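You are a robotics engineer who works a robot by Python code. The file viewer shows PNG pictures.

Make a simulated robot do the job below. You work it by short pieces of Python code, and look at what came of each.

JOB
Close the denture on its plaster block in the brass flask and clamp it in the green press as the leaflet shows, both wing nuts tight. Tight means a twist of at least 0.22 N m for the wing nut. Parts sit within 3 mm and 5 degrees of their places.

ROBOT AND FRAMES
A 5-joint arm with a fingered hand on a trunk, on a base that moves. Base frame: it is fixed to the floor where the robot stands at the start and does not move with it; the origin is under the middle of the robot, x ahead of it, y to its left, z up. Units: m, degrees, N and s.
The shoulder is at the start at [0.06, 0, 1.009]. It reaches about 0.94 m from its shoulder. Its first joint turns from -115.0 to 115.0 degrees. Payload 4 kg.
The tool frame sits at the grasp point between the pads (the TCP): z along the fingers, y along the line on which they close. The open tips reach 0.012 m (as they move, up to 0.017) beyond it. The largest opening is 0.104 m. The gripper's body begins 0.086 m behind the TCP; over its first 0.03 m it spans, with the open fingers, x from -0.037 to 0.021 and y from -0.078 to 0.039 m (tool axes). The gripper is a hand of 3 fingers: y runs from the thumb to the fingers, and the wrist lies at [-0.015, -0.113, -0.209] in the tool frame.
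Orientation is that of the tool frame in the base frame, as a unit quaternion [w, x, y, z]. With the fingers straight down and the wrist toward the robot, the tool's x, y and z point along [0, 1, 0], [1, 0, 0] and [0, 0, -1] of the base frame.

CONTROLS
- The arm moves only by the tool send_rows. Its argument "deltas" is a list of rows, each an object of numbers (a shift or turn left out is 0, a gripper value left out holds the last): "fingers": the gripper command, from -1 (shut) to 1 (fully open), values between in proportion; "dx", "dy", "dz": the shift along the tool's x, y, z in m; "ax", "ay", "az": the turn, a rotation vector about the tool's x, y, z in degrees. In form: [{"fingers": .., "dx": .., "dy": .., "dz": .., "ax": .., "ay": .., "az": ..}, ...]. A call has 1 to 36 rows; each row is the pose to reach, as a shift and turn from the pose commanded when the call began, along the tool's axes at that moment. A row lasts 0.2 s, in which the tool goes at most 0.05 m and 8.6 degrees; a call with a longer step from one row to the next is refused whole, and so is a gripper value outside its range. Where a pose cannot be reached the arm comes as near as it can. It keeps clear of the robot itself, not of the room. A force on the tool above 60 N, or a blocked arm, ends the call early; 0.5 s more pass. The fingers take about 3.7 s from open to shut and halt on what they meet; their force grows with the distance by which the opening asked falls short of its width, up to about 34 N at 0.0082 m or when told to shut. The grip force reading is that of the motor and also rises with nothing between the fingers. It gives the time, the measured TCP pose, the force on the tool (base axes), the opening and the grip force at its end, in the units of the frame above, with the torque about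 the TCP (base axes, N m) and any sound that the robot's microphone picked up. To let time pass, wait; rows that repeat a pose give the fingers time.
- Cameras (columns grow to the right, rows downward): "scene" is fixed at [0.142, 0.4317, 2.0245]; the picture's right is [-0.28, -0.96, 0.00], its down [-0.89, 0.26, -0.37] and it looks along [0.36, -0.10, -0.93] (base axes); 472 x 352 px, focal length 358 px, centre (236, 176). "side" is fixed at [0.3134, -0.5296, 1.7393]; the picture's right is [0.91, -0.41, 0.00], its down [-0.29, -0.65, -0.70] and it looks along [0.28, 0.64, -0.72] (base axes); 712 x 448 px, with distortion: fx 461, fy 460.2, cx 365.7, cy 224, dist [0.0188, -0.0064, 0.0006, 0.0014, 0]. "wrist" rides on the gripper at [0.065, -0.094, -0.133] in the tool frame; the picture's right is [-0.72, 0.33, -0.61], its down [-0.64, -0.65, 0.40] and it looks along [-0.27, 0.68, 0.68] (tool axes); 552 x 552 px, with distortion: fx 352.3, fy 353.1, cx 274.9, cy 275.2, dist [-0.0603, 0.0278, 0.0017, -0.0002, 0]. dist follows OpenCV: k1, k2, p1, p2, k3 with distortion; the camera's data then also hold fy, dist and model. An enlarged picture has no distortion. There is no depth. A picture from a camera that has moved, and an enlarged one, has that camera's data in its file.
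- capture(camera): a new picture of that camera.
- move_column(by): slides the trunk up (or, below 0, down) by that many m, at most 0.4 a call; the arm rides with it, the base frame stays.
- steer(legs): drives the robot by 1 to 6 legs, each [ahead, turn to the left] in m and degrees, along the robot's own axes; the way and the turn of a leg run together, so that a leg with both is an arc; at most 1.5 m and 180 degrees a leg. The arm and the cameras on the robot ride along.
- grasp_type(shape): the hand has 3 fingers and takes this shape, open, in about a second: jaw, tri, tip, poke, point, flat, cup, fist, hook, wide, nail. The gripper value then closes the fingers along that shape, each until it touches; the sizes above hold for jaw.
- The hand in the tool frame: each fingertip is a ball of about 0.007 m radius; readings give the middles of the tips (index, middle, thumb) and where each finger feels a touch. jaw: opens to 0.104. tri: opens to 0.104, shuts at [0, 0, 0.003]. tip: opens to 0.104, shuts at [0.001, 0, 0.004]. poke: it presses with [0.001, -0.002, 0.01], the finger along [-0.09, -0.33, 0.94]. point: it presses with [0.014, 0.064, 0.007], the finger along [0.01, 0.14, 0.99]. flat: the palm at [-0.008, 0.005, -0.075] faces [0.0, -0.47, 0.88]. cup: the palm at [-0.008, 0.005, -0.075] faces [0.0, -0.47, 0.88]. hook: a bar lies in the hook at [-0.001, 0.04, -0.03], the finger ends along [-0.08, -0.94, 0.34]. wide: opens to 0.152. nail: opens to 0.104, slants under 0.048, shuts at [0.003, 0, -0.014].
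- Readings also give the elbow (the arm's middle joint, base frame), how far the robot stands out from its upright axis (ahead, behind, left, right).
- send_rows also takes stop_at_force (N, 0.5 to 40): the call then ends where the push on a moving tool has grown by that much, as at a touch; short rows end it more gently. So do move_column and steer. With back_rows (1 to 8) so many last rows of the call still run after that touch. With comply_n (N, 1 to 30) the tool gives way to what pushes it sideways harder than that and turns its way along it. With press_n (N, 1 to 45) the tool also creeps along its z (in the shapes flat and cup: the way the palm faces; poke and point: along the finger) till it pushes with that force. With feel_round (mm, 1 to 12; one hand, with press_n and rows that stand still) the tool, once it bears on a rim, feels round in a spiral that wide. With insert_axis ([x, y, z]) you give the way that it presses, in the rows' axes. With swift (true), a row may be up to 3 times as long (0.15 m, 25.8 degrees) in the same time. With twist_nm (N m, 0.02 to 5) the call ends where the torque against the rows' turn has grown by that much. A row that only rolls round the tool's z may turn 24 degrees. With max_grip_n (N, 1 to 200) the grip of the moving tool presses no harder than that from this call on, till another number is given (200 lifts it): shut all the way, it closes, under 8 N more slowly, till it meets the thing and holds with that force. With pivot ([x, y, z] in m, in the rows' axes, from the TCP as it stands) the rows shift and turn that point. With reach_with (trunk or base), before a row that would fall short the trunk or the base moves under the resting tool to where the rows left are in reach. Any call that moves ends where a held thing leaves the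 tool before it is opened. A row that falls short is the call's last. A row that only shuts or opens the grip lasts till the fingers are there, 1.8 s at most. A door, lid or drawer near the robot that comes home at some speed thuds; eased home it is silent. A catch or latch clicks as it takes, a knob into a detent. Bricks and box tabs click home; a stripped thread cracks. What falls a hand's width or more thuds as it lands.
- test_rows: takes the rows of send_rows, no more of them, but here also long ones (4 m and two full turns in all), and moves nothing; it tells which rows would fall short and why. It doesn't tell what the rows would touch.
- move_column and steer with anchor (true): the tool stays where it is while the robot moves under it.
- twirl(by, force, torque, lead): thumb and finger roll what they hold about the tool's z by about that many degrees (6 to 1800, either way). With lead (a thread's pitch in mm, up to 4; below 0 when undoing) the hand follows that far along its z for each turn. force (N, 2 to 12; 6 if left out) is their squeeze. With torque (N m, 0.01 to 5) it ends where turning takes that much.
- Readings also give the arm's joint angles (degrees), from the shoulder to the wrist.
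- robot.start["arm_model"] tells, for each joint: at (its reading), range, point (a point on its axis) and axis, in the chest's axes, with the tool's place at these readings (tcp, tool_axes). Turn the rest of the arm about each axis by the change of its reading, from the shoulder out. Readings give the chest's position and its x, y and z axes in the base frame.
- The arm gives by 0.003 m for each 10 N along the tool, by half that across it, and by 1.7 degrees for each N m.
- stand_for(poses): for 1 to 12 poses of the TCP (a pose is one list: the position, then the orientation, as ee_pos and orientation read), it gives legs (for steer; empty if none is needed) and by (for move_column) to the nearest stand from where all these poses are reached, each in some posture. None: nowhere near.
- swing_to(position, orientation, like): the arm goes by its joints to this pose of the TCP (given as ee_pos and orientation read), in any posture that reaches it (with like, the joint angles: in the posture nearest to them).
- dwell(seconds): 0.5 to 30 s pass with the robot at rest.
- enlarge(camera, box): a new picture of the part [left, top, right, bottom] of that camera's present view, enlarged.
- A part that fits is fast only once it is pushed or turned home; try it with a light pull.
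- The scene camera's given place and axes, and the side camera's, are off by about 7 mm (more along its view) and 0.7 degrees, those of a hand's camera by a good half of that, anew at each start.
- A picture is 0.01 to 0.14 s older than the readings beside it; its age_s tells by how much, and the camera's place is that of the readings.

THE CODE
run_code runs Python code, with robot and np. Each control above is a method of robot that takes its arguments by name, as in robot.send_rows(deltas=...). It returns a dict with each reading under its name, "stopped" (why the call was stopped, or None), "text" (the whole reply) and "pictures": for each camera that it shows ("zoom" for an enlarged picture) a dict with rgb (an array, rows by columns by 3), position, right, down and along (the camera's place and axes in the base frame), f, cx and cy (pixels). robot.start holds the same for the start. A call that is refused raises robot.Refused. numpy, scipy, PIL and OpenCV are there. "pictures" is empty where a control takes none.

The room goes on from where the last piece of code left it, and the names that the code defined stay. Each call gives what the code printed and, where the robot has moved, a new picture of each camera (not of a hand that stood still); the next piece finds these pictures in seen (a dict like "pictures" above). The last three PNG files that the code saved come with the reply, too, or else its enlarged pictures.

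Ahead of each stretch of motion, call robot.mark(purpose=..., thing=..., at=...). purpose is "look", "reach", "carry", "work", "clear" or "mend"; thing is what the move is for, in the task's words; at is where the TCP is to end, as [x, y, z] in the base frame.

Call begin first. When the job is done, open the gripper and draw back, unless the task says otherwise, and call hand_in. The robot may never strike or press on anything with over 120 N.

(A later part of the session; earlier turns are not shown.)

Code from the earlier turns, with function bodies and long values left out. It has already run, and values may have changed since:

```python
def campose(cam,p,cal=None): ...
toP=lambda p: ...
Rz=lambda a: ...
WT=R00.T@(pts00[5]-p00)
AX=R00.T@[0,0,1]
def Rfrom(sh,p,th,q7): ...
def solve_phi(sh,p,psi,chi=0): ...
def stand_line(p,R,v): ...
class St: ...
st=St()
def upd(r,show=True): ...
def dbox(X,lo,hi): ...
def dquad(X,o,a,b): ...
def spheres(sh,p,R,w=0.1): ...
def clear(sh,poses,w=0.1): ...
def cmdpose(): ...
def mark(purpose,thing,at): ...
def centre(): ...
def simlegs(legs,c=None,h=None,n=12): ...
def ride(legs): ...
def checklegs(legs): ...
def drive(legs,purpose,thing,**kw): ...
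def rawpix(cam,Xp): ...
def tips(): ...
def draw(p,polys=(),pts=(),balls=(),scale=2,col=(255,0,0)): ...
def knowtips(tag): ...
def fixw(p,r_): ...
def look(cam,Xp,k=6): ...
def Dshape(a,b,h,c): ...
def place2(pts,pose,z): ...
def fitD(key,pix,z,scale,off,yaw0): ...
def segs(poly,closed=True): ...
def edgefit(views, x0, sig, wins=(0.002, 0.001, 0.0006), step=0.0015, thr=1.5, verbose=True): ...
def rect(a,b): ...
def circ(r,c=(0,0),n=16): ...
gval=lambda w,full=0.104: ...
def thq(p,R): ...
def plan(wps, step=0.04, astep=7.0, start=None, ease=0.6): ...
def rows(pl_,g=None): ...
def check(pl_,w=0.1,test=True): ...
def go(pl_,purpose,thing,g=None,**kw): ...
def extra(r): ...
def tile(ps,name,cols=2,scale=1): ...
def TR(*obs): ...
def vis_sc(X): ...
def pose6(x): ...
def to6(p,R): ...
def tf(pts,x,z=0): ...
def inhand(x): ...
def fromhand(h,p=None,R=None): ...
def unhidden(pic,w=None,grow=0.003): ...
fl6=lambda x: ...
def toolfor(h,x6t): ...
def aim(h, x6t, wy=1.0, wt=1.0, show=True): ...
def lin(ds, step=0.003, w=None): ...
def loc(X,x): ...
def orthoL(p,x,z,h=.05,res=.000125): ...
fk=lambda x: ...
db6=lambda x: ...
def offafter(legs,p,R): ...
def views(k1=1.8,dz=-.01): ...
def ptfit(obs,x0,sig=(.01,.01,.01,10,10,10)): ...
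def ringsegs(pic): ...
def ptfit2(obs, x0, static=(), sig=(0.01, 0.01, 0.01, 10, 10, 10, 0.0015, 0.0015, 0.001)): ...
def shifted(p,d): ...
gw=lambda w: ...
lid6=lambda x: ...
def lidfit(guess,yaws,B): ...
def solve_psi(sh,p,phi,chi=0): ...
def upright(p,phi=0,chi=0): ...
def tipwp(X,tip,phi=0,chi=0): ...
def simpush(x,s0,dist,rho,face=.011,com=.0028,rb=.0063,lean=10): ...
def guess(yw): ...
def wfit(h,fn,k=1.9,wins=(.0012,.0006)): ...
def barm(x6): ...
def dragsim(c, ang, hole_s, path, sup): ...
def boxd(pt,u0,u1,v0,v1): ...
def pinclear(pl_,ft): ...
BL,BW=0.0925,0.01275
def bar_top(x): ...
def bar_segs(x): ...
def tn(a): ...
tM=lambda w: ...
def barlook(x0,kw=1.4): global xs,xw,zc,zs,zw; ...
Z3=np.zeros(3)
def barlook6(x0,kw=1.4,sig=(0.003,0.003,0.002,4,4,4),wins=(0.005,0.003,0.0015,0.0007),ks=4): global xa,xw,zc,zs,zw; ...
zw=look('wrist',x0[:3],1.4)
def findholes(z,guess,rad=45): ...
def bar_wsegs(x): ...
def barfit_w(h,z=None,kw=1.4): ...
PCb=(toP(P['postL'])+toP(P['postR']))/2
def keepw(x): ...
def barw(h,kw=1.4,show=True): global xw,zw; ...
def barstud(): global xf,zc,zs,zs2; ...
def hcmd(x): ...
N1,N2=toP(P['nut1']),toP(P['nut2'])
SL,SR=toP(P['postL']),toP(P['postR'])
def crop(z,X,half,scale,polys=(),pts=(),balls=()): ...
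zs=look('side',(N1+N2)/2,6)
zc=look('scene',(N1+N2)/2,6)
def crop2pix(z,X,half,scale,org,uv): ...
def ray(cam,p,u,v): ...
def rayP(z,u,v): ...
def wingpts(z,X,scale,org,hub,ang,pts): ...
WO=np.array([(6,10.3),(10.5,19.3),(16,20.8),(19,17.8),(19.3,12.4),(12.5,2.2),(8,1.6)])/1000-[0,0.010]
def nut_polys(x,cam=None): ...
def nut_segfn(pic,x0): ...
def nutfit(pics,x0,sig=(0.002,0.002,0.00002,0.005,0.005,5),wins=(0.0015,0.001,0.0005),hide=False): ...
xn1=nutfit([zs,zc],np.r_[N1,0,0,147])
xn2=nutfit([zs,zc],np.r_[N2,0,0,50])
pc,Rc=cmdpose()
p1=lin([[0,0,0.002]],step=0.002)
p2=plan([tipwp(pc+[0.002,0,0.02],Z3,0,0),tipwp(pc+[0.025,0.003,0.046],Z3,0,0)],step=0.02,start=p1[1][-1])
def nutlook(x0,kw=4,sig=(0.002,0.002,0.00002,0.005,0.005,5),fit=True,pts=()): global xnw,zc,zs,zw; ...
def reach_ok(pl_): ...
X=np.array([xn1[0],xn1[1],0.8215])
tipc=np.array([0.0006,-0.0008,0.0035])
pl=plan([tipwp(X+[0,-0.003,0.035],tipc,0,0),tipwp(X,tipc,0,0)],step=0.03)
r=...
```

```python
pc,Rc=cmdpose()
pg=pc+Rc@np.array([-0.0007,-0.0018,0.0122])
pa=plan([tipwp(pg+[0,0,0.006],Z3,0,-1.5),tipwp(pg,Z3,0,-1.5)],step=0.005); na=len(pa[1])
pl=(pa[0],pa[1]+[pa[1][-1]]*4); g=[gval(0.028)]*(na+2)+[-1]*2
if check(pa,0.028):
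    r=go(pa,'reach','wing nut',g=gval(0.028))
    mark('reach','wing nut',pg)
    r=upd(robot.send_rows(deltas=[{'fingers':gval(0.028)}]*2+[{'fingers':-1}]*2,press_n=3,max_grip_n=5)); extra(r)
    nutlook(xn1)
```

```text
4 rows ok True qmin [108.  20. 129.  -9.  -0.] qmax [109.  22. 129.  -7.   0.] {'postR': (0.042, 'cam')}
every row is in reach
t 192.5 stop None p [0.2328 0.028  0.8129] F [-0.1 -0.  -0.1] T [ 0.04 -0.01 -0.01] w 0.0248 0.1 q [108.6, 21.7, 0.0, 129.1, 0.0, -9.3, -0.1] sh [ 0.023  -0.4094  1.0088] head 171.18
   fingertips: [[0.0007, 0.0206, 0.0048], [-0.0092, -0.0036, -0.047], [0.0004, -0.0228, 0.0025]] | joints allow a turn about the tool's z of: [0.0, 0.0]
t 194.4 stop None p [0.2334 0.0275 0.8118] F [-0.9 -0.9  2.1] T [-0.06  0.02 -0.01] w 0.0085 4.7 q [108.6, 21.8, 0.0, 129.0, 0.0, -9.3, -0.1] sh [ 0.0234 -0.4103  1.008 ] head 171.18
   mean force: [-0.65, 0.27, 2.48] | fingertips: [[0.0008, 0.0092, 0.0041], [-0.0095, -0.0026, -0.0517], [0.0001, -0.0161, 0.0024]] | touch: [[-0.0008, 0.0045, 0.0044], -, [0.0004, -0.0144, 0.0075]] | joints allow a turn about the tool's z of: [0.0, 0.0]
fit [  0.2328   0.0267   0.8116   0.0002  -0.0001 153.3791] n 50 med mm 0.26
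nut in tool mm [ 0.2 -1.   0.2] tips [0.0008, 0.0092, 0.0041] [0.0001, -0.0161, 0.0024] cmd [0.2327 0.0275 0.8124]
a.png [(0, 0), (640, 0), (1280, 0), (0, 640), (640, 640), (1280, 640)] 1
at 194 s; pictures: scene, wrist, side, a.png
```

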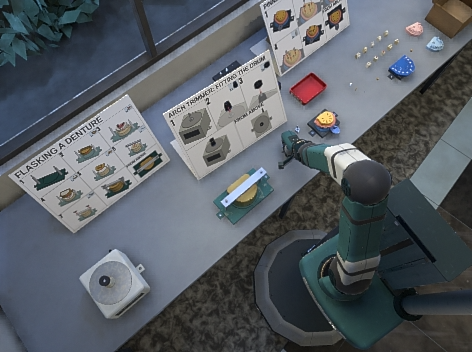

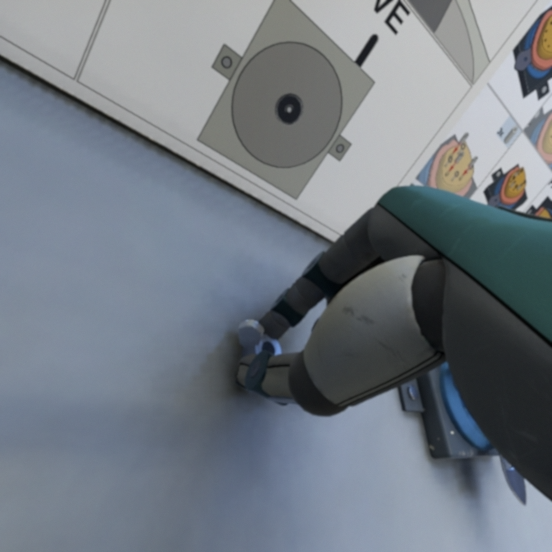

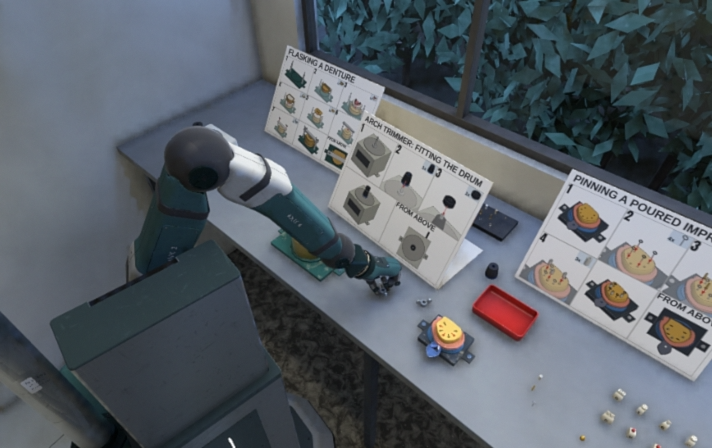

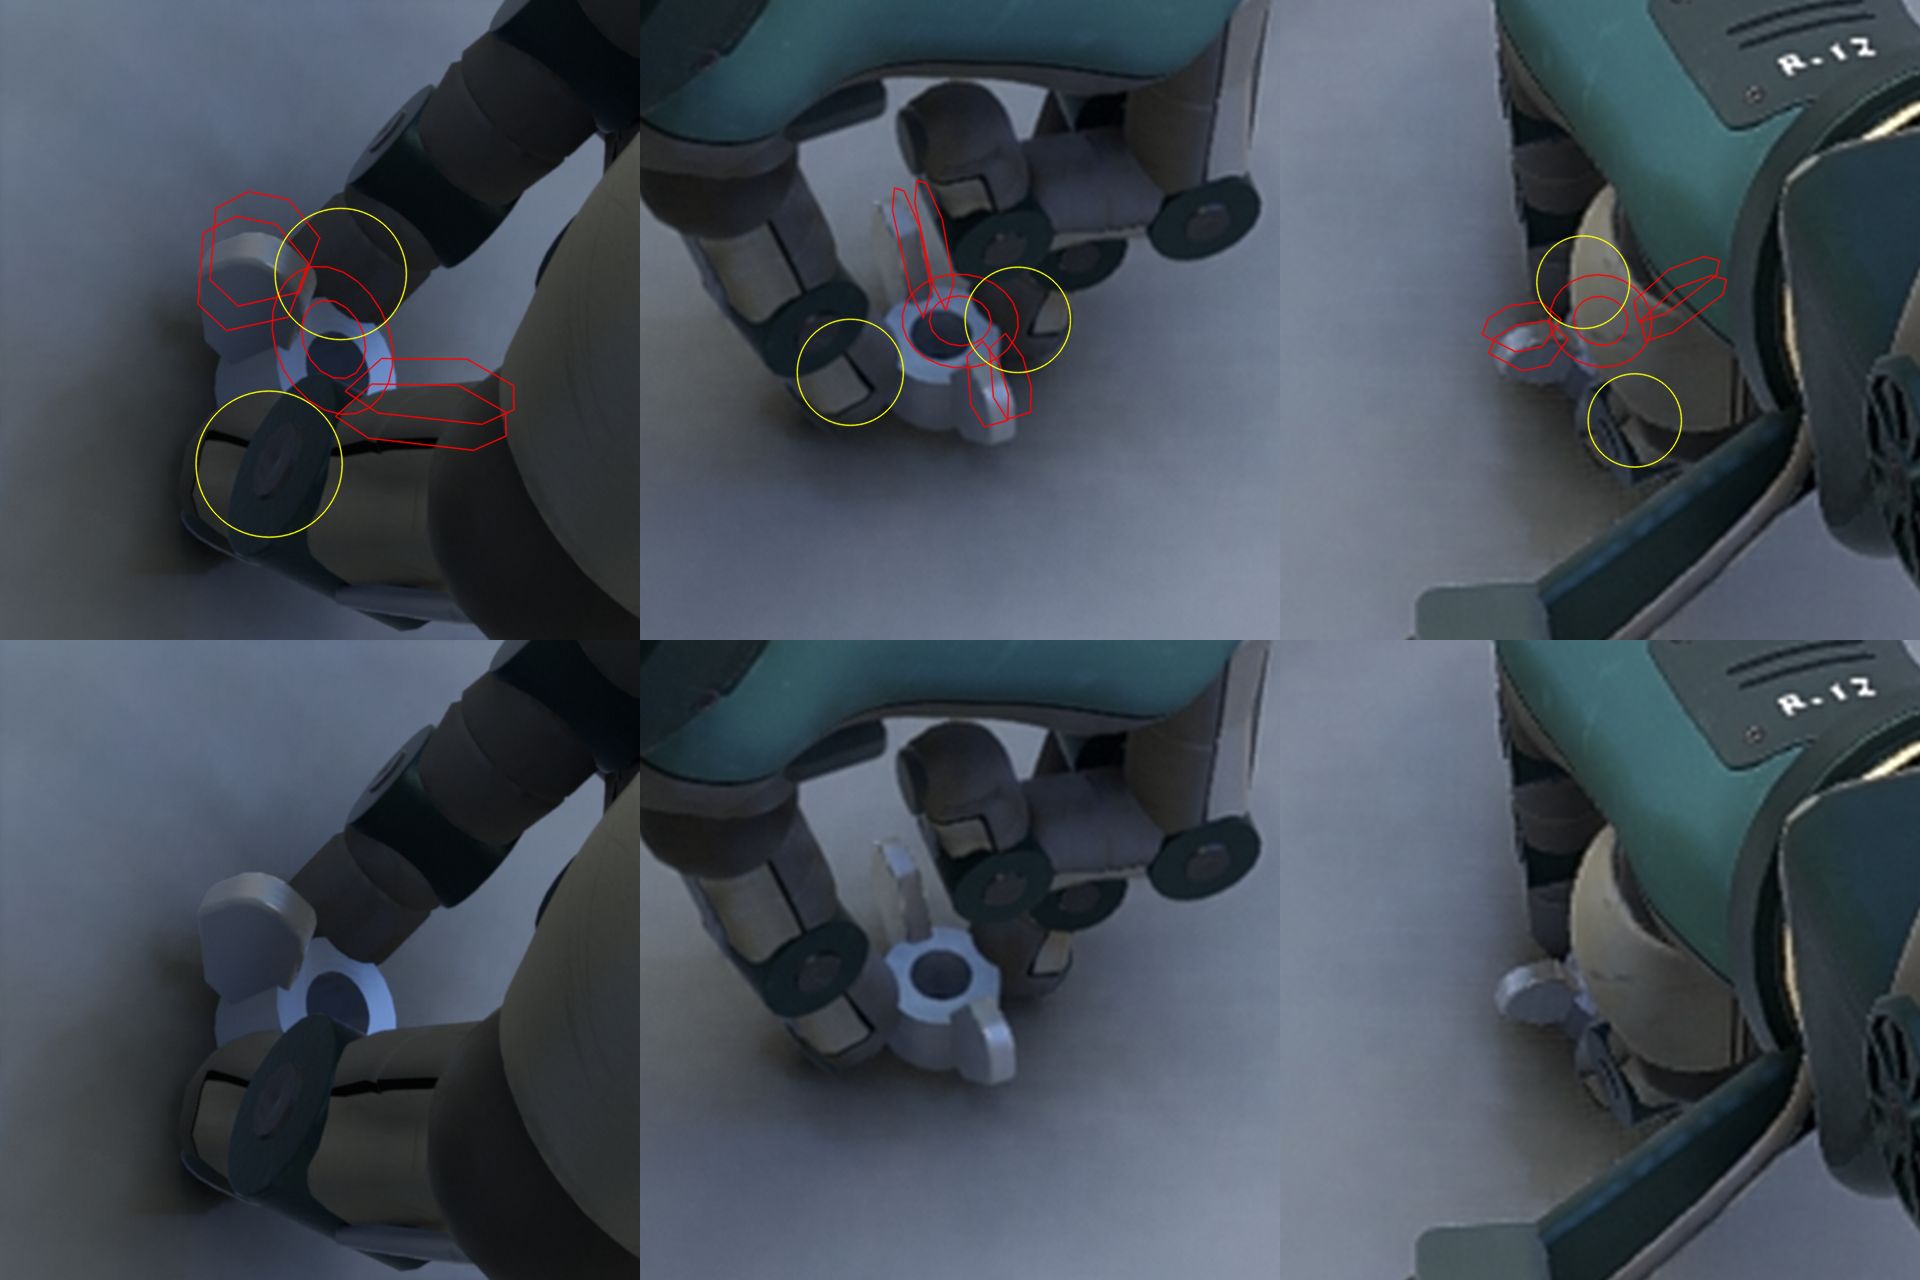

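```python
pc,Rc=cmdpose(); nb=np.array([0.0003,-0.002,0.0112])   # nut's bottom middle in the tool frame
p1=plan([tipwp(pc+[0,0,0.014],Z3,0,-1.5)],step=0.007,ease=1)
p2=plan([tipwp(pc+[-0.01,-0.003,0.07],Z3,0,-1.5),tipwp(np.array([0.15,0.012,0.945]),Z3,0,-1.5),tipwp(SL+[0.03,0,0.028],nb,0,-1.5),tipwp(SL+[0,0,0.006],nb,0,-1.5)],step=0.035,start=p1[1][-1])
pl=(p1[0],p1[1]+p2[1])
if check(pl,0.016):
    r=go(pl,'carry','wing nut')
    x0=np.r_[st.p+st.R@np.array([0.0003,-0.002,0.001]),0,0,np.degrees(np.arctan2(st.R[1,1],st.R[0,1]))+91.5]
    nutlook(x0,fit=False,pts=[SL])
```

```text
16 rows ok True qmin [ 69.  -7. 129.  -8.  -0.] qmax [109.  21. 136.  13.   0.] {'postR': (0.025, 'thumb'), 'postL': (0.005, 'thumb')}
every row is in reach
t 198.1 stop None p [-0.0815  0.0042  0.9281] F [ 0.5 -0.  -0.7] T [-0.   -0.01 -0.01] w 0.0094 3.0 q [69.1, -2.4, 0.0, 135.6, 0.0, 8.2, -0.2] sh [ 0.0225 -0.4097  1.0089] head 171.18
   fingertips: [[0.0017, 0.01, 0.0041], [-0.0088, -0.003, -0.0566], [0.0009, -0.016, 0.0034]] | touch: [[-0.0008, 0.0049, 0.0032], -, [-0.0019, -0.0101, 0.0028]] | joints allow a turn about the tool's z of: [0.0, 0.0]
nut in tool mm [ 0.3 -2.   1. ] tips [0.0017, 0.01, 0.0041] [0.0009, -0.016, 0.0034] cmd [-0.0811  0.0041  0.9282]
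a.png [(0, 0), (640, 0), (1280, 0), (0, 640), (640, 640), (1280, 640)] 1
at 198 s; pictures: scene, wrist, side, a.png
```

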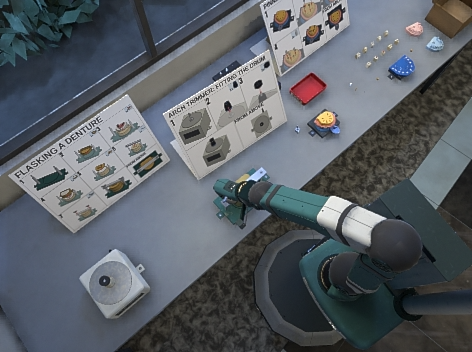

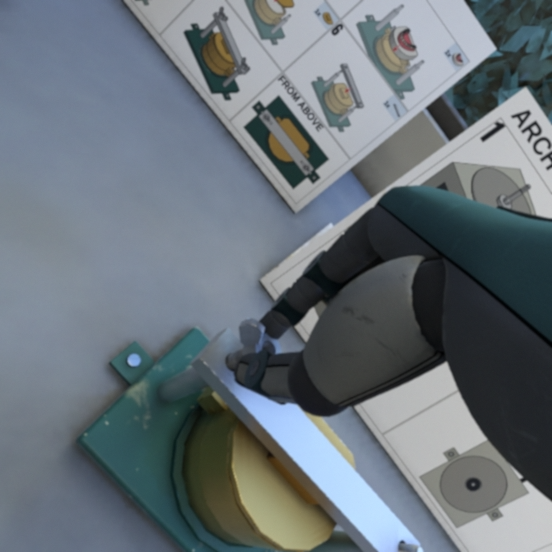

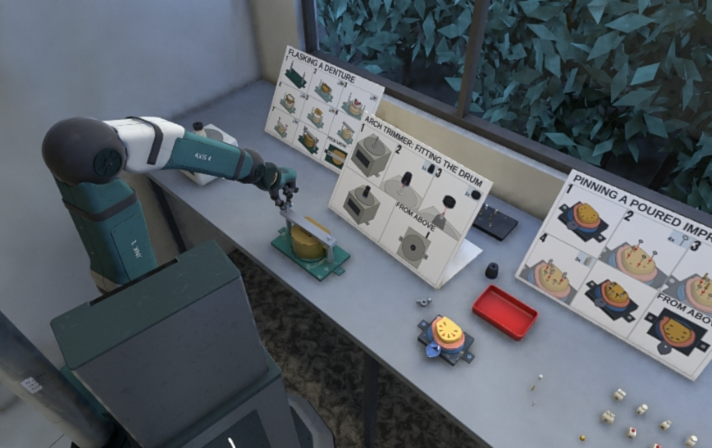

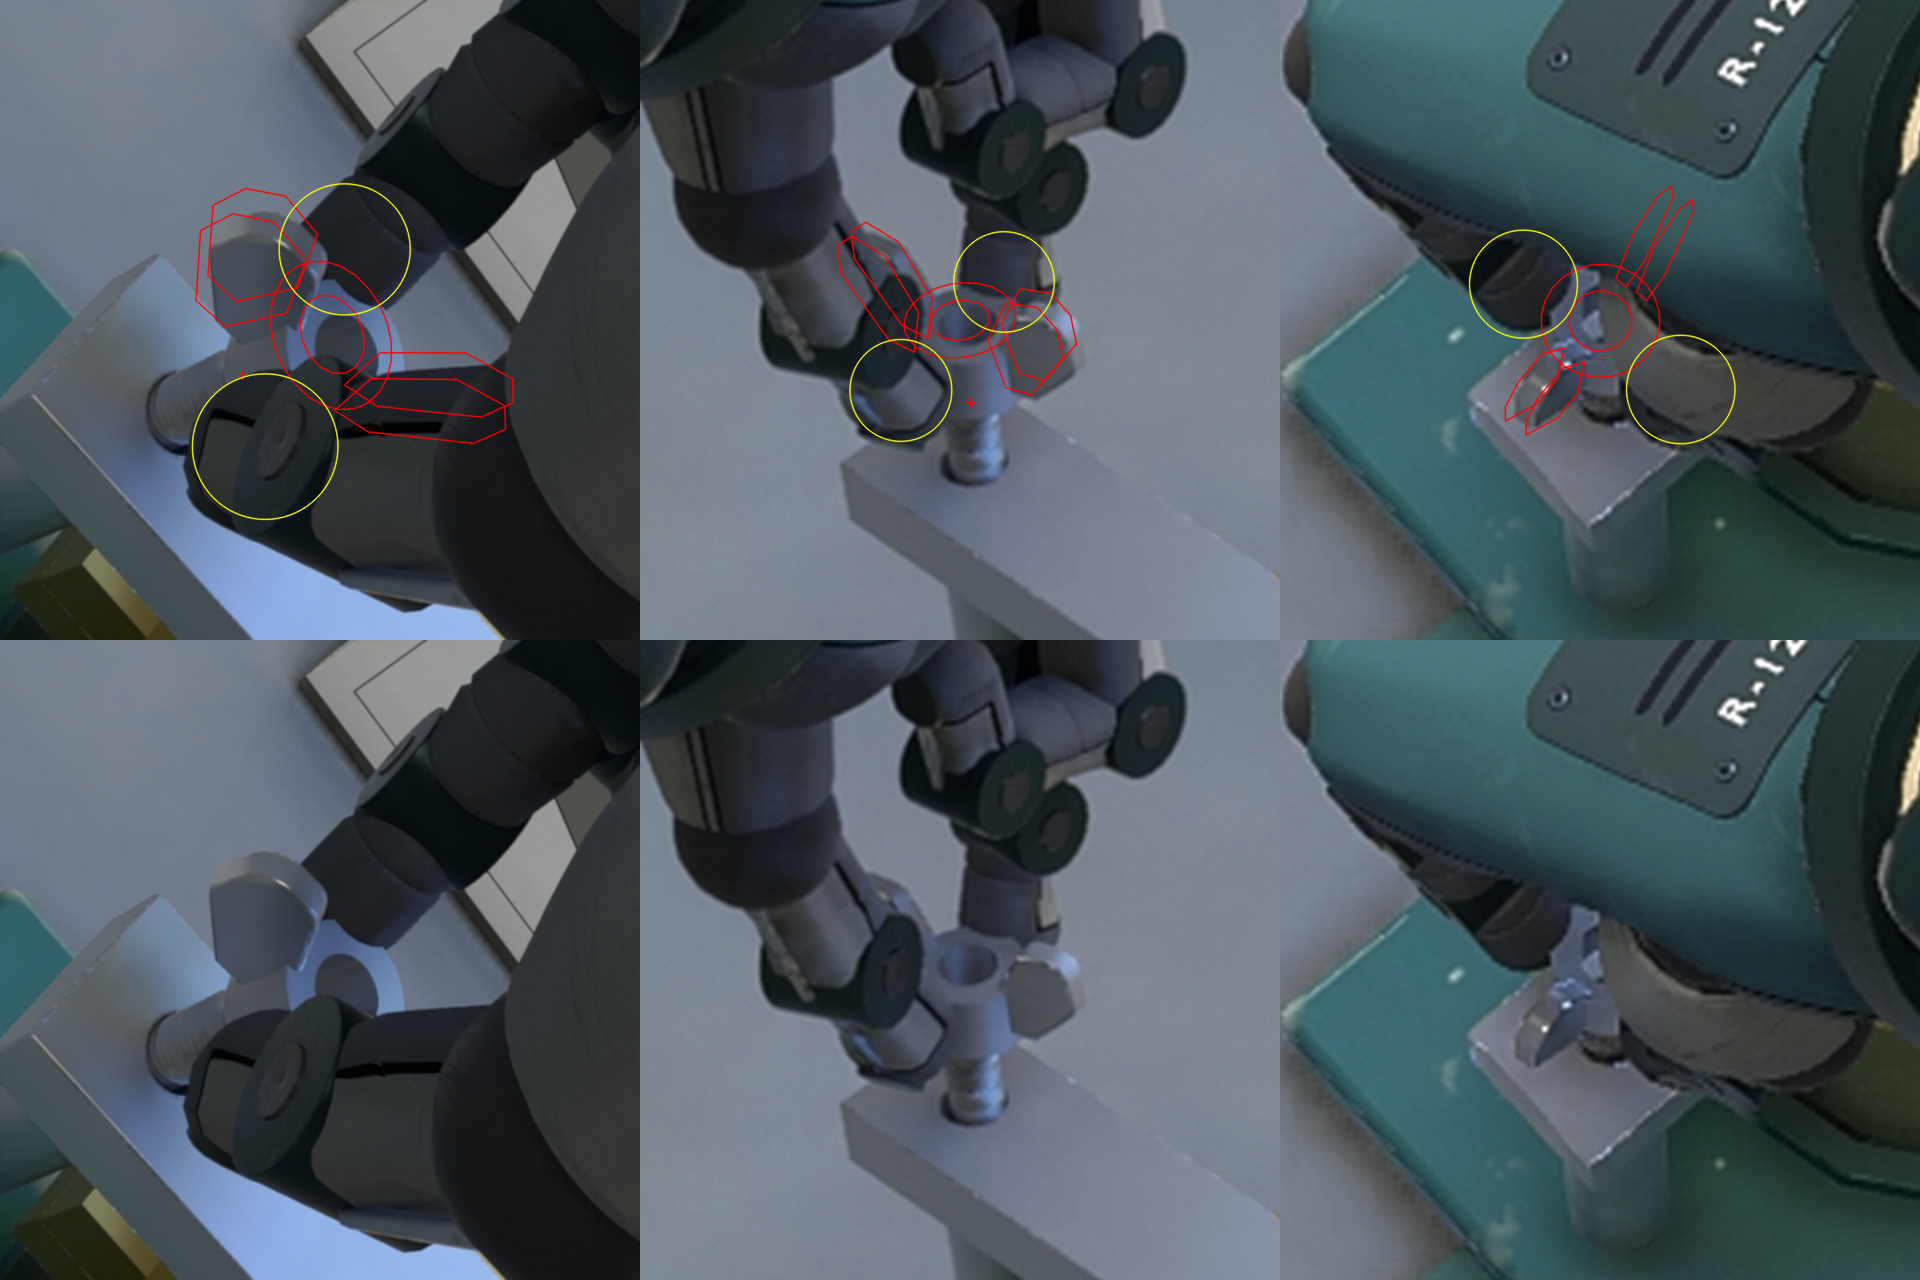

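```python
def tipspheres():
    ft=np.array(st.r['fingertips']); T=lambda x:st.p+st.R@np.array(x); out=[]
    def cap(a,b,r0,r1):
        for t in np.linspace(0,1,10): out.append((T(np.array(a)*(1-t)+np.array(b)*t),r0*(1-t)+r1*t))
    I,Mi,Th=ft
    cap(I,I+[0.002,0.008,-0.015],0.007,0.008); cap(I+[0.002,0.008,-0.015],[0.008,0.03+I[1]*0.4,-0.035],0.008,0.009); cap([0.008,0.03+I[1]*0.4,-0.035],[0.008,0.03,-0.075],0.009,0.01)
    cap(Th+[0,-0.001,0.001],Th+[0,-0.007,-0.02],0.0085,0.011); cap(Th+[0,-0.007,-0.02],[0,-0.03+Th[1]*0.4,-0.05],0.010,0.012); cap([0,-0.04,-0.07],[0,-0.045,-0.1],0.022,0.022)
    cap(Mi,[-0.01,0.01,-0.03],0.008,0.009); cap([-0.01,0.01,-0.03],[-0.012,0.035,-0.035],0.008,0.009); cap(WT+.1*AX,[-.007,.012,-.09],0.027,0.027); cap(WT,WT+0.07*AX,0.042,0.042)
    return np.array([o[0] for o in out]),np.array([o[1] for o in out])
def vis(pic,extra_=()):
    Cs,rs=tipspheres()
    if len(extra_): Cs=np.r_[Cs,[e[0] for e in extra_]]; rs=np.r_[rs,[e[1] for e in extra_]]
    o=toP(campose(pic['cam'],pic)[0])
    def keep(X):
        d=o-X;L=np.linalg.norm(d,axis=1);d/=L[:,None];t=((Cs[None]-X[:,None])*d[:,None]).sum(-1)
        ds=np.linalg.norm(X[:,None]+t[...,None]*d[:,None]-Cs[None],axis=-1)
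        return ~((ds<rs)&(t>-0.001)&(t<L[:,None])).any(1)
    return keep
def stud_segs(pic,S,z0=-0.011,z1=-0.004,r=0.004):
    o=toP(campose(pic['cam'],pic)[0]); d=(S-o)*[1,1,0]; n=np.cross(d/np.linalg.norm(d),[0,0,1])
    return [(S+s*n*r+[0,0,z0],S+s*n*r+[0,0,z1]) for s in(1,-1)]
def hub_side(pic,x):
    o=toP(campose(pic['cam'],pic)[0]); p_,R_=pose6(x); l=R_.T@(o-p_); a0=np.arctan2(l[1],l[0])
    an=a0+np.linspace(-np.pi/2,np.pi/2,9); B=np.c_[0.008*np.cos(an),0.008*np.sin(an),np.full(9,-0.010)]
    return np.r_[[B[0]*[1,1,0.1]],B,[B[-1]*[1,1,0.1]]]
def nut9(x0,S,sig=(0.002,0.002,0.002,4,4,6),wins=(0.0018,0.001,0.0005),kw=4,newpics=True,cams=('wrist','side','scene')):
    global zs,zc,zw,dwr
    x0=np.array(x0,float); X=x0[:3]
    if newpics: zs=look('side',X,6); zc=look('scene',X,6); zw=look('wrist',X,kw)
    V=[]
    for z in (zw,zs,zc):
        if z['cam'] not in cams: continue
        f=nut_segfn(z,x0); hs=hub_side(z,x0); isw=z['cam']=='wrist'
        V.append((z,(lambda x,f=f,hs=hs,isw=isw:(lambda y:f(y)+list(segs(tf(hs,y),closed=False)))(np.r_[x[:3]+(x[6:] if isw else 0),x[3:6]])),vis(z)))
    stat=np.array(list(segs(tf(rect(BL,BW),xbar,0.0)))+stud_segs(zw,S))
    V.append((zw,lambda x:stat+x[6:],vis(zw,[(X-[0,0,0.004],0.0105)]+[(q,0.009) for q in tf(np.array([[0.014,0,0.003],[-0.014,0,0.003]]),x0)])))
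    x=edgefit(V,np.r_[x0,0,0,0],np.r_[sig,0.001,0.001,0.0007],wins=wins,step=0.001,thr=0.8); dwr=x[6:]; x=x[:6]
    xw_=np.r_[x[:3]+dwr,x[3:]]
    print('nut bottom - stud top mm',((tf(np.array([[0,0,-0.010]]),x)[0]-S)*1000).round(2),'axis',pose6(x)[1][:,2].round(3))
    pl_=lambda z,y:nut_polys(y)+[tf(hub_side(z,y),y)]
    tile([draw(zw,polys=pl_(zw,xw_)+[s+dwr for s in stat],scale=1.16)[:640,:640],crop(zs,X,320,3,pl_(zs,x)+stud_segs(zs,S))[0],crop(zc,X,320,4,pl_(zc,x))[0],
          draw(zw,scale=1.16)[:640,:640],crop(zs,X,320,3)[0],crop(zc,X,320,4)[0]],'a.png',3)
    return x
z1=look('side',PCb,6); z2=look('scene',PCb,6)
xbar=edgefit([(z,lambda x:list(segs(tf(rect(BL,BW),x,0.0))),vis(z)) for z in (z1,z2)],[-0.0037,0.0019,0.8992,0,0,0.6],(0.001,0.001,0.0005,0.005,0.005,0.5),wins=(0.0015,0.0007))
x0=np.r_[st.p+st.R@np.array([-0.0008,-0.003,0.001]),0,0,np.degrees(np.arctan2(st.R[1,1],st.R[0,1]))+92]
xn=nut9(x0,SL)
```

```text
fit [-0.0033  0.0018  0.8993  0.0007  0.0001  0.6095] n 374 med mm 0.16
fit [ -0.0797   0.0023   0.9267   1.7535   2.3421 193.4542   0.0003  -0.0005   0.0001] n 375 med mm 0.19
nut bottom - stud top mm [1.59 0.58 5.87] axis [ 0.041 -0.031  0.999]
a.png [(0, 0), (640, 0), (1280, 0), (0, 640), (640, 640), (1280, 640)] 1
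at 198 s; pictures: a.png
```

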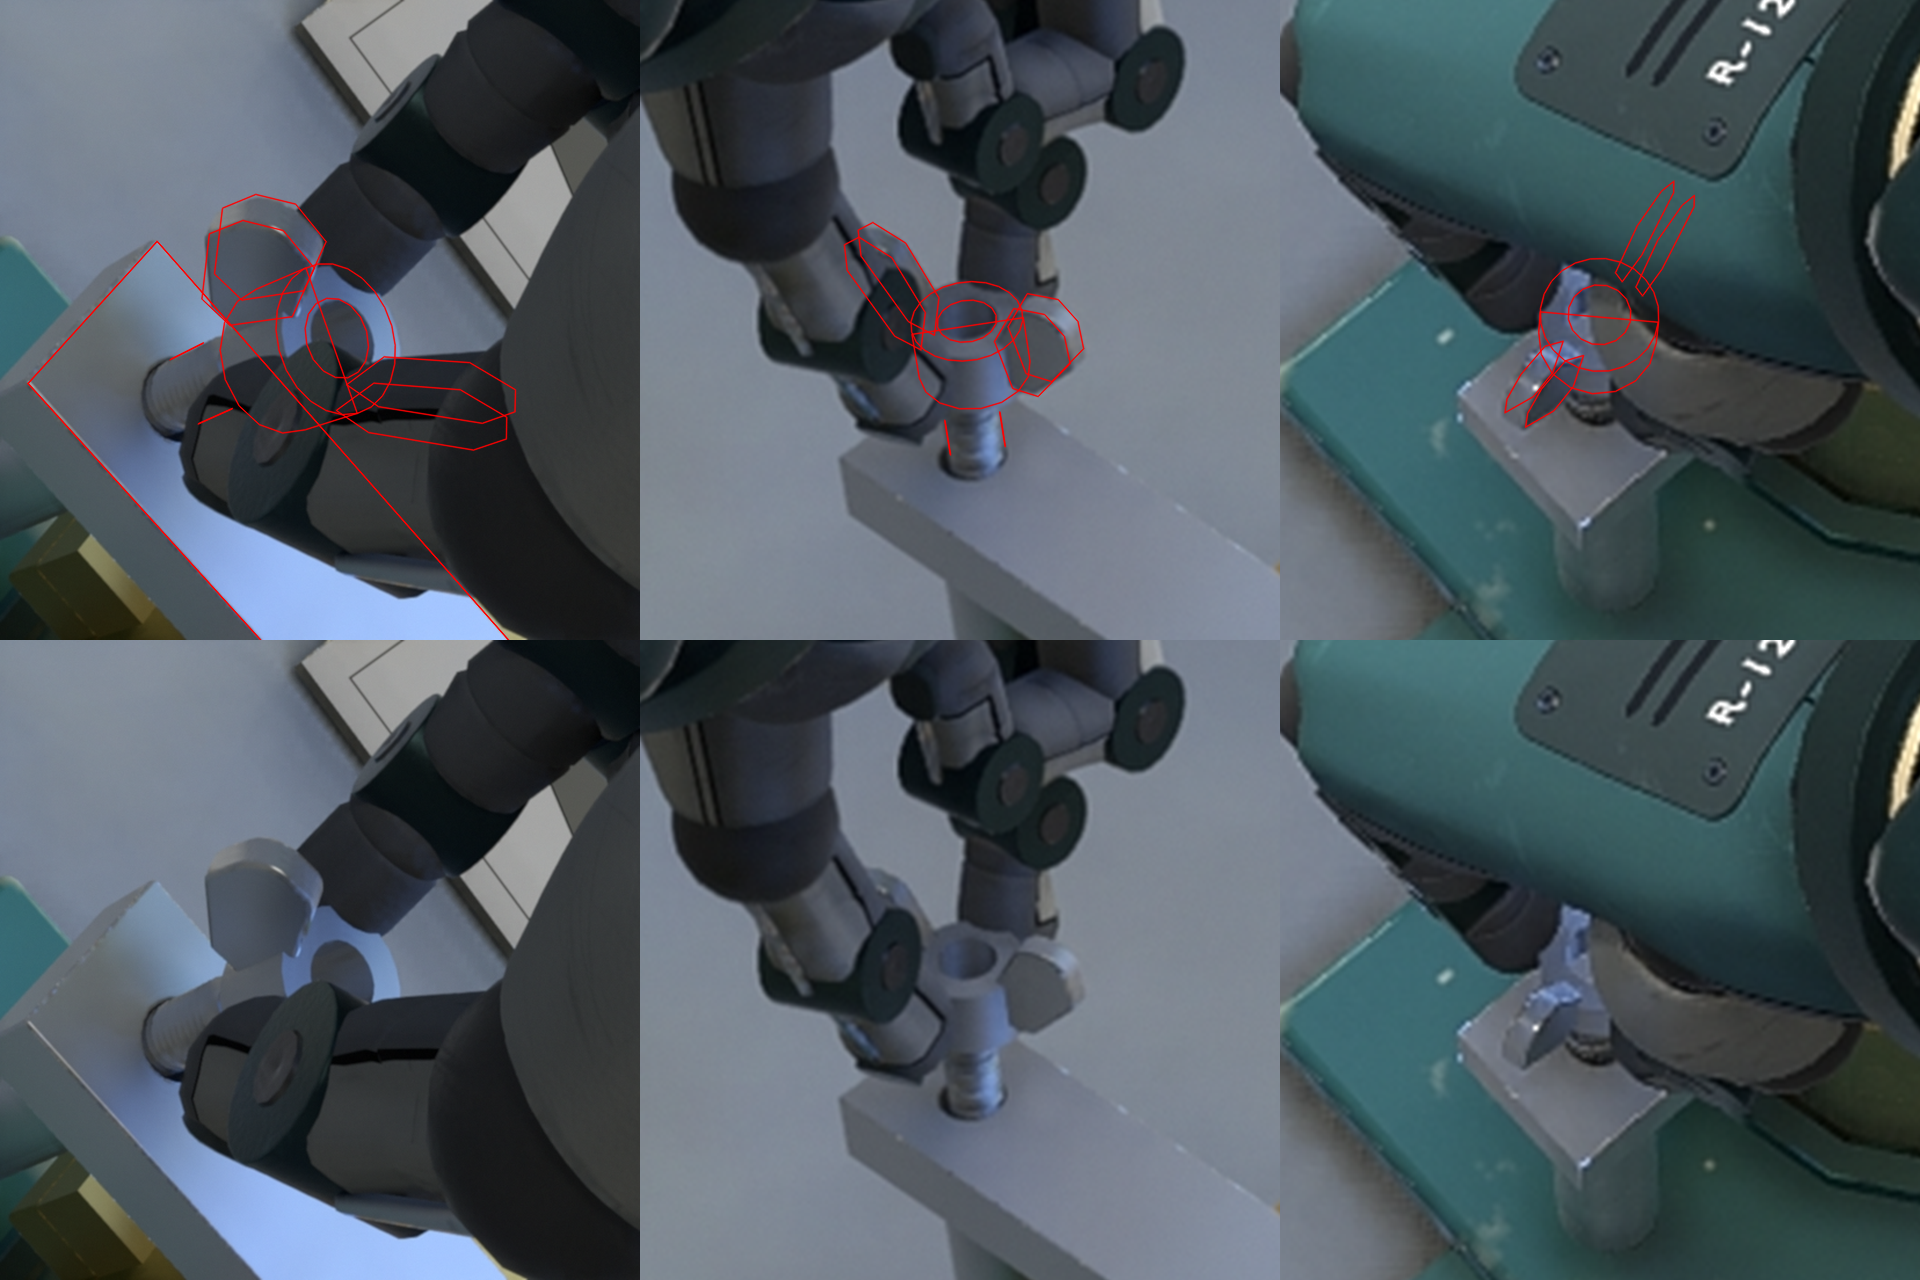

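```python
xm=xn.copy(); xm[3:5]*=0.8
hn=hcmd(xm)
w=aim(hn,np.r_[SL[:2],SL[2]+0.010+0.0015,0,0,xn[5]+2],wy=0.01)
pa=plan([w,(w[0]-[0,0,0.003],w[1],w[2])],step=0.002,astep=2)
pl=(pa[0],pa[1])
r=go(pl,'carry','wing nut',stop_at_force=2.5)
pc,Rc=cmdpose(); xn=nut9(fromhand(hn,pc,Rc),SL)
```

```text
aim [-0.0833  0.0038  0.9238] left over deg [-0.    0.    0.35]
t 199.5 stop None p [-0.0832  0.0028  0.9221] F [ 0.4 -0.2  0.3] T [-0.02 -0.01  0.  ] w 0.0083 3.2 q [68.5, -0.8, 0.0, 134.7, 0.0, 9.3, -2.5] sh [ 0.0236 -0.4102  1.0111] head 171.18
   fingertips: [[0.0011, 0.011, 0.0047], [-0.0074, -0.0036, -0.0538], [0.0009, -0.016, 0.0034]] | touch: [[-0.0011, 0.006, 0.005], -, [-0.0019, -0.0098, 0.0029]] | joints allow a turn about the tool's z of: [0.0, 0.0]
fit [  -0.0824    0.0021    0.9192   -0.8505    0.9482 -164.9657    0.0015   -0.       -0.0001] n 343 med mm 0.18
nut bottom - stud top mm [-0.93 -0.08 -1.68] axis [0.017 0.015 1.   ]
a.png [(0, 0), (640, 0), (1280, 0), (0, 640), (640, 640), (1280, 640)] 1
at 199 s; pictures: scene, wrist, side, a.png
```

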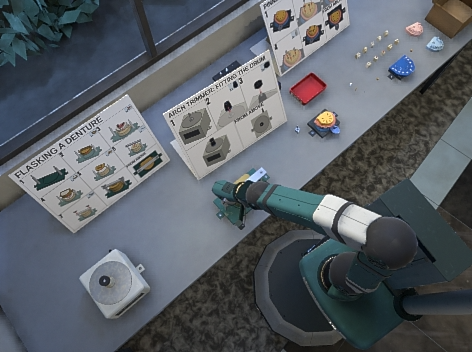

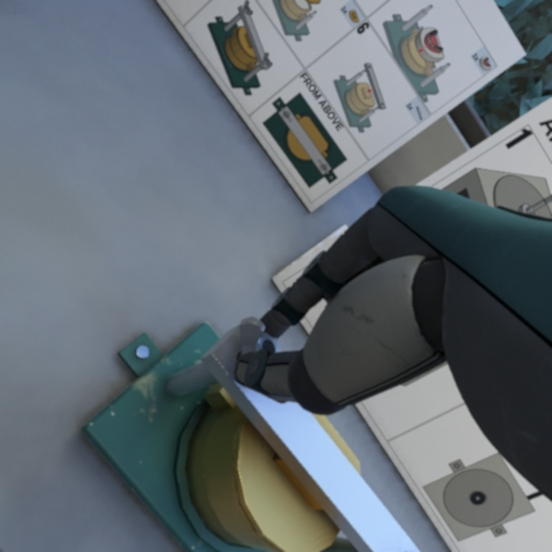

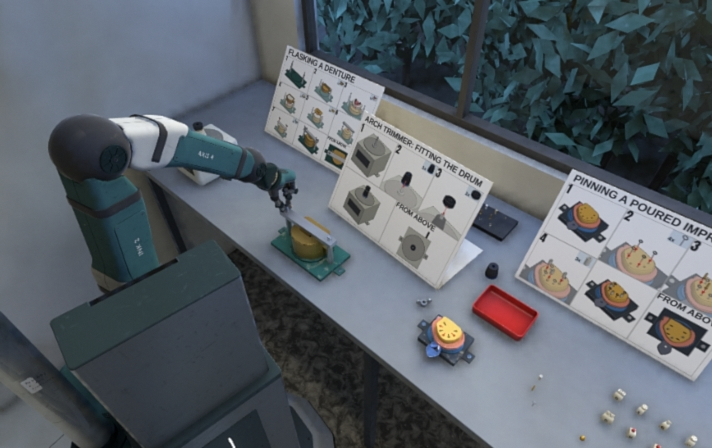

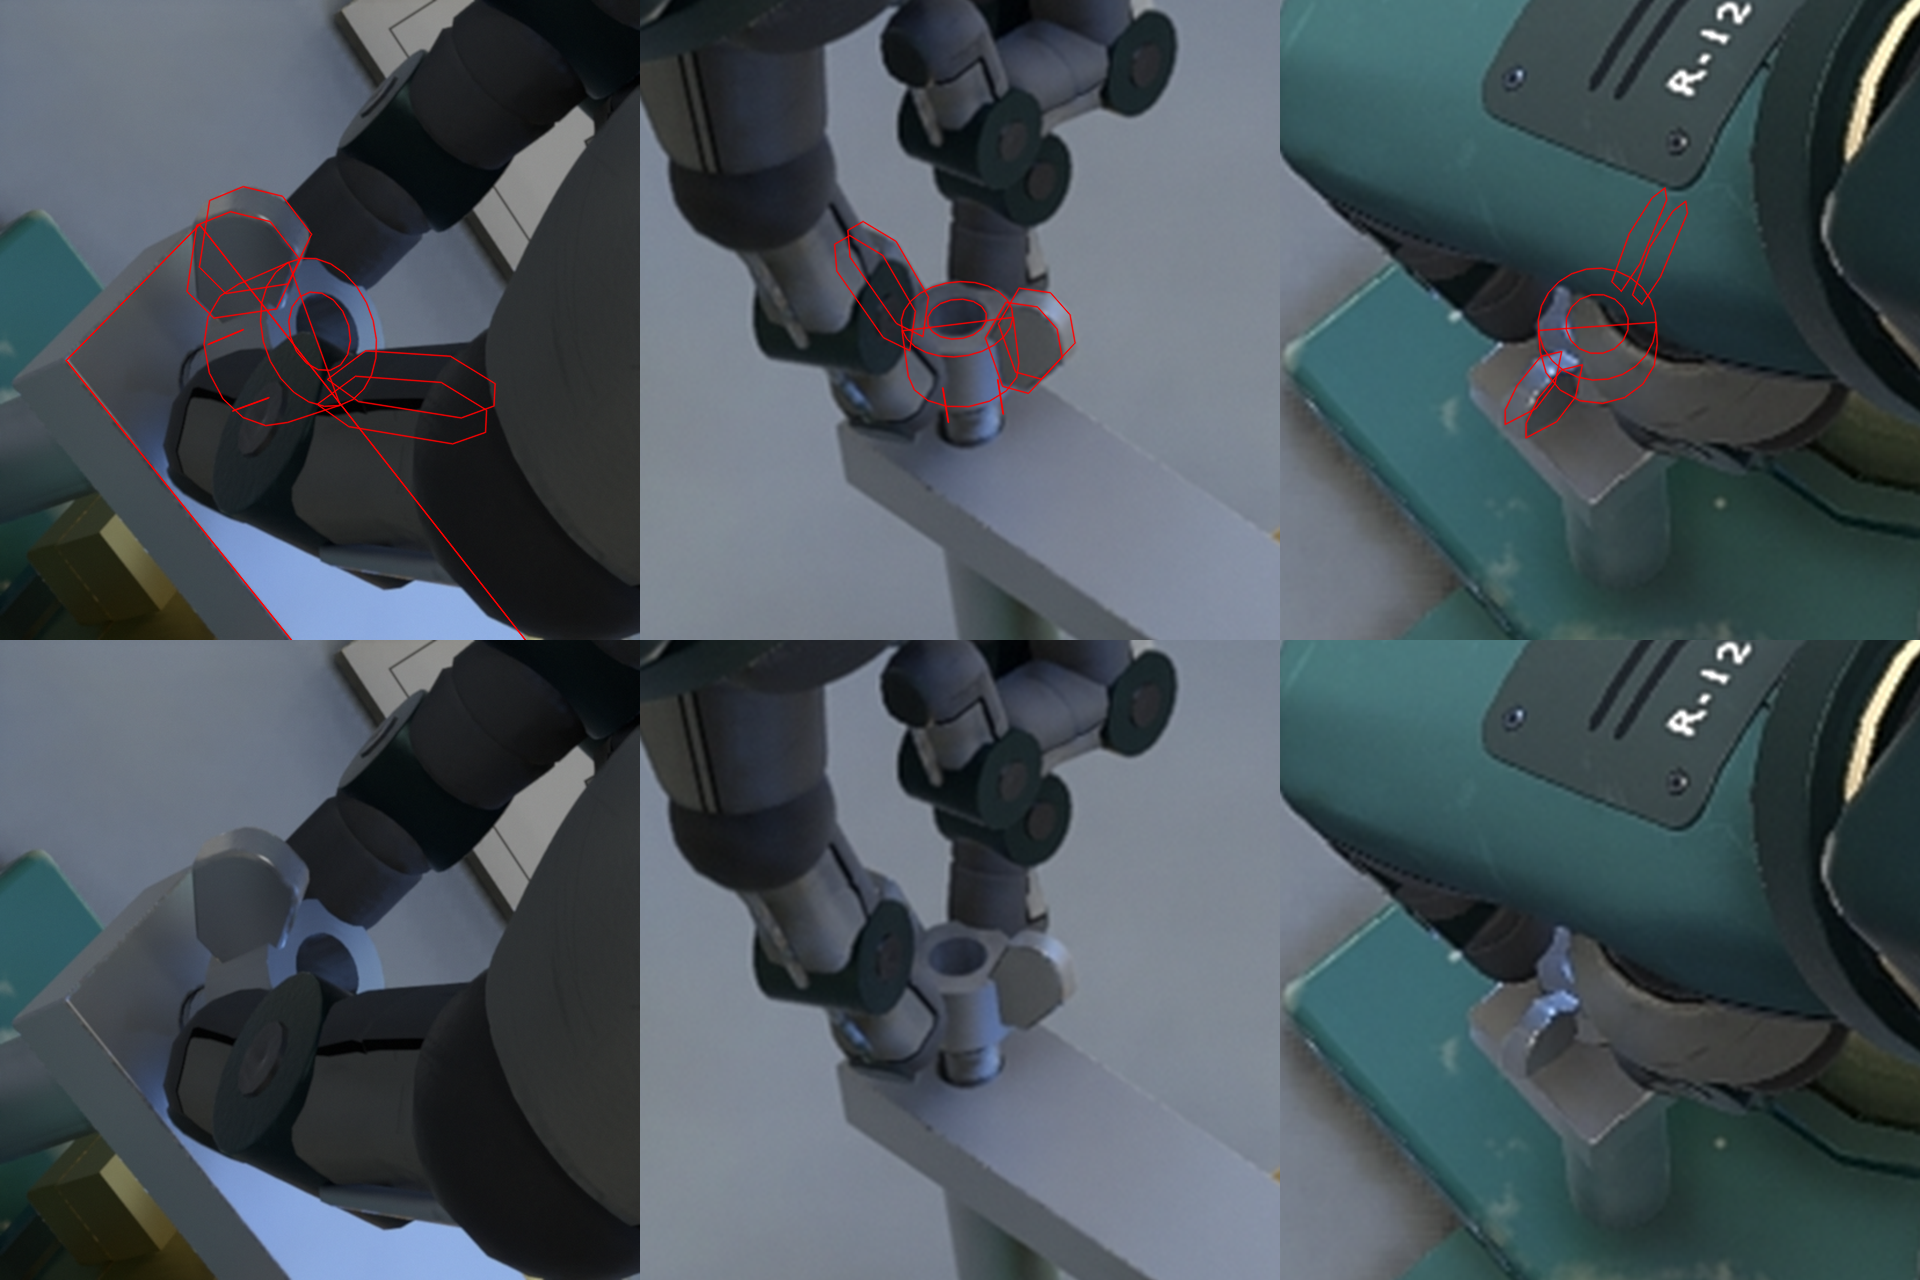

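```python
hn=hcmd(xn)
pl=lin([[0.0004,0,-0.001],[0.0005,0,-0.007]],step=0.001)
r=go(pl,'work','wing nut',stop_at_force=2.0)
xn=nut9(fromhand(hn,st.p-[0,0,0.0005],st.R),SL); print(cmdpose()[0]); print(r['text'])
```

```text
t 201.3 stop stopped in row 7: the force on the tool changed by as much as was asked; the commanded pose now lies on the row's line, as far along as the tool got p [-0.0831  0.004   0.916 ] F [-1.2 -1.1 -0.1] T [-0.    0.01  0.03] w 0.0072 3.2 q [68.6, -0.3, 0.0, 134.9, 0.0, 8.6, -2.5] sh [ 0.0232 -0.4095  1.0087] head 171.19
   fingertips: [[0.0012, 0.0111, 0.0035], [-0.0081, -0.0026, -0.053], [0.0009, -0.016, 0.0034]] | touch: [[-0.0012, 0.005, 0.0055], -, [-0.0003, -0.0101, 0.0033]] | joints allow a turn about the tool's z of: [0.0, 0.0] | stopped in row 7: the force on the tool changed by as much as was asked; the commanded pose now lies on the row's line, as far along as the tool got
fit [  -0.0822    0.0019    0.9147    1.4914    0.6737 -166.6162    0.0017   -0.0001   -0.0004] n 311 med mm 0.2
nut bottom - stud top mm [-0.61  0.11 -6.15] axis [ 0.012 -0.026  1.   ]
a.png [(0, 0), (640, 0), (1280, 0), (0, 640), (640, 640), (1280, 640)] 1
[-0.0829  0.0032  0.9164]
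time: 201.3
ee_pos: [0.4869, 0.3646, 0.916]
orientation: [0.012, 0.43, 0.903, -0.007]
wrist_force: [-1.5, 0.6, -0.1]
torque: [0.01, 0.01, 0.03]
width: 0.0072
grasp_force: 3.2
shape: tip
fingertips: [[0.0012, 0.0111, 0.0035], [-0.0081, -0.0026, -0.053], [0.0009, -0.016, 0.0034]]
touch: [[-0.0012, 0.005, 0.0055], -, [-0.0003, -0.0101, 0.0033]]
joint angles: [68.6, -0.3, 0.0, 134.9, 0.0, 8.6, -2.5]
elbow: [0.1816, 0.1183, 1.3504]
joints allow a turn about the tool's z of: [0.0, 0.0]
trunk travel left (down, up): [-0.522, 0.468]
robot x, y, heading: [0.1719, 0.038, 105.6]
stands out: [0.286, 0.286, 0.326, 0.439]
chest position: [0.171, 0.0387, 1.0101]
chest axes: [[-0.2695, 0.963, -0.0001], [-0.963, -0.2695, -0.0001], [-0.0002, 0.0, 1.0]]
stopped in row 7: the force on the tool changed by as much as was asked; the commanded pose now lies on the row's line, as far along as the tool got
at 201 s; pictures: scene, wrist, side, a.png
```

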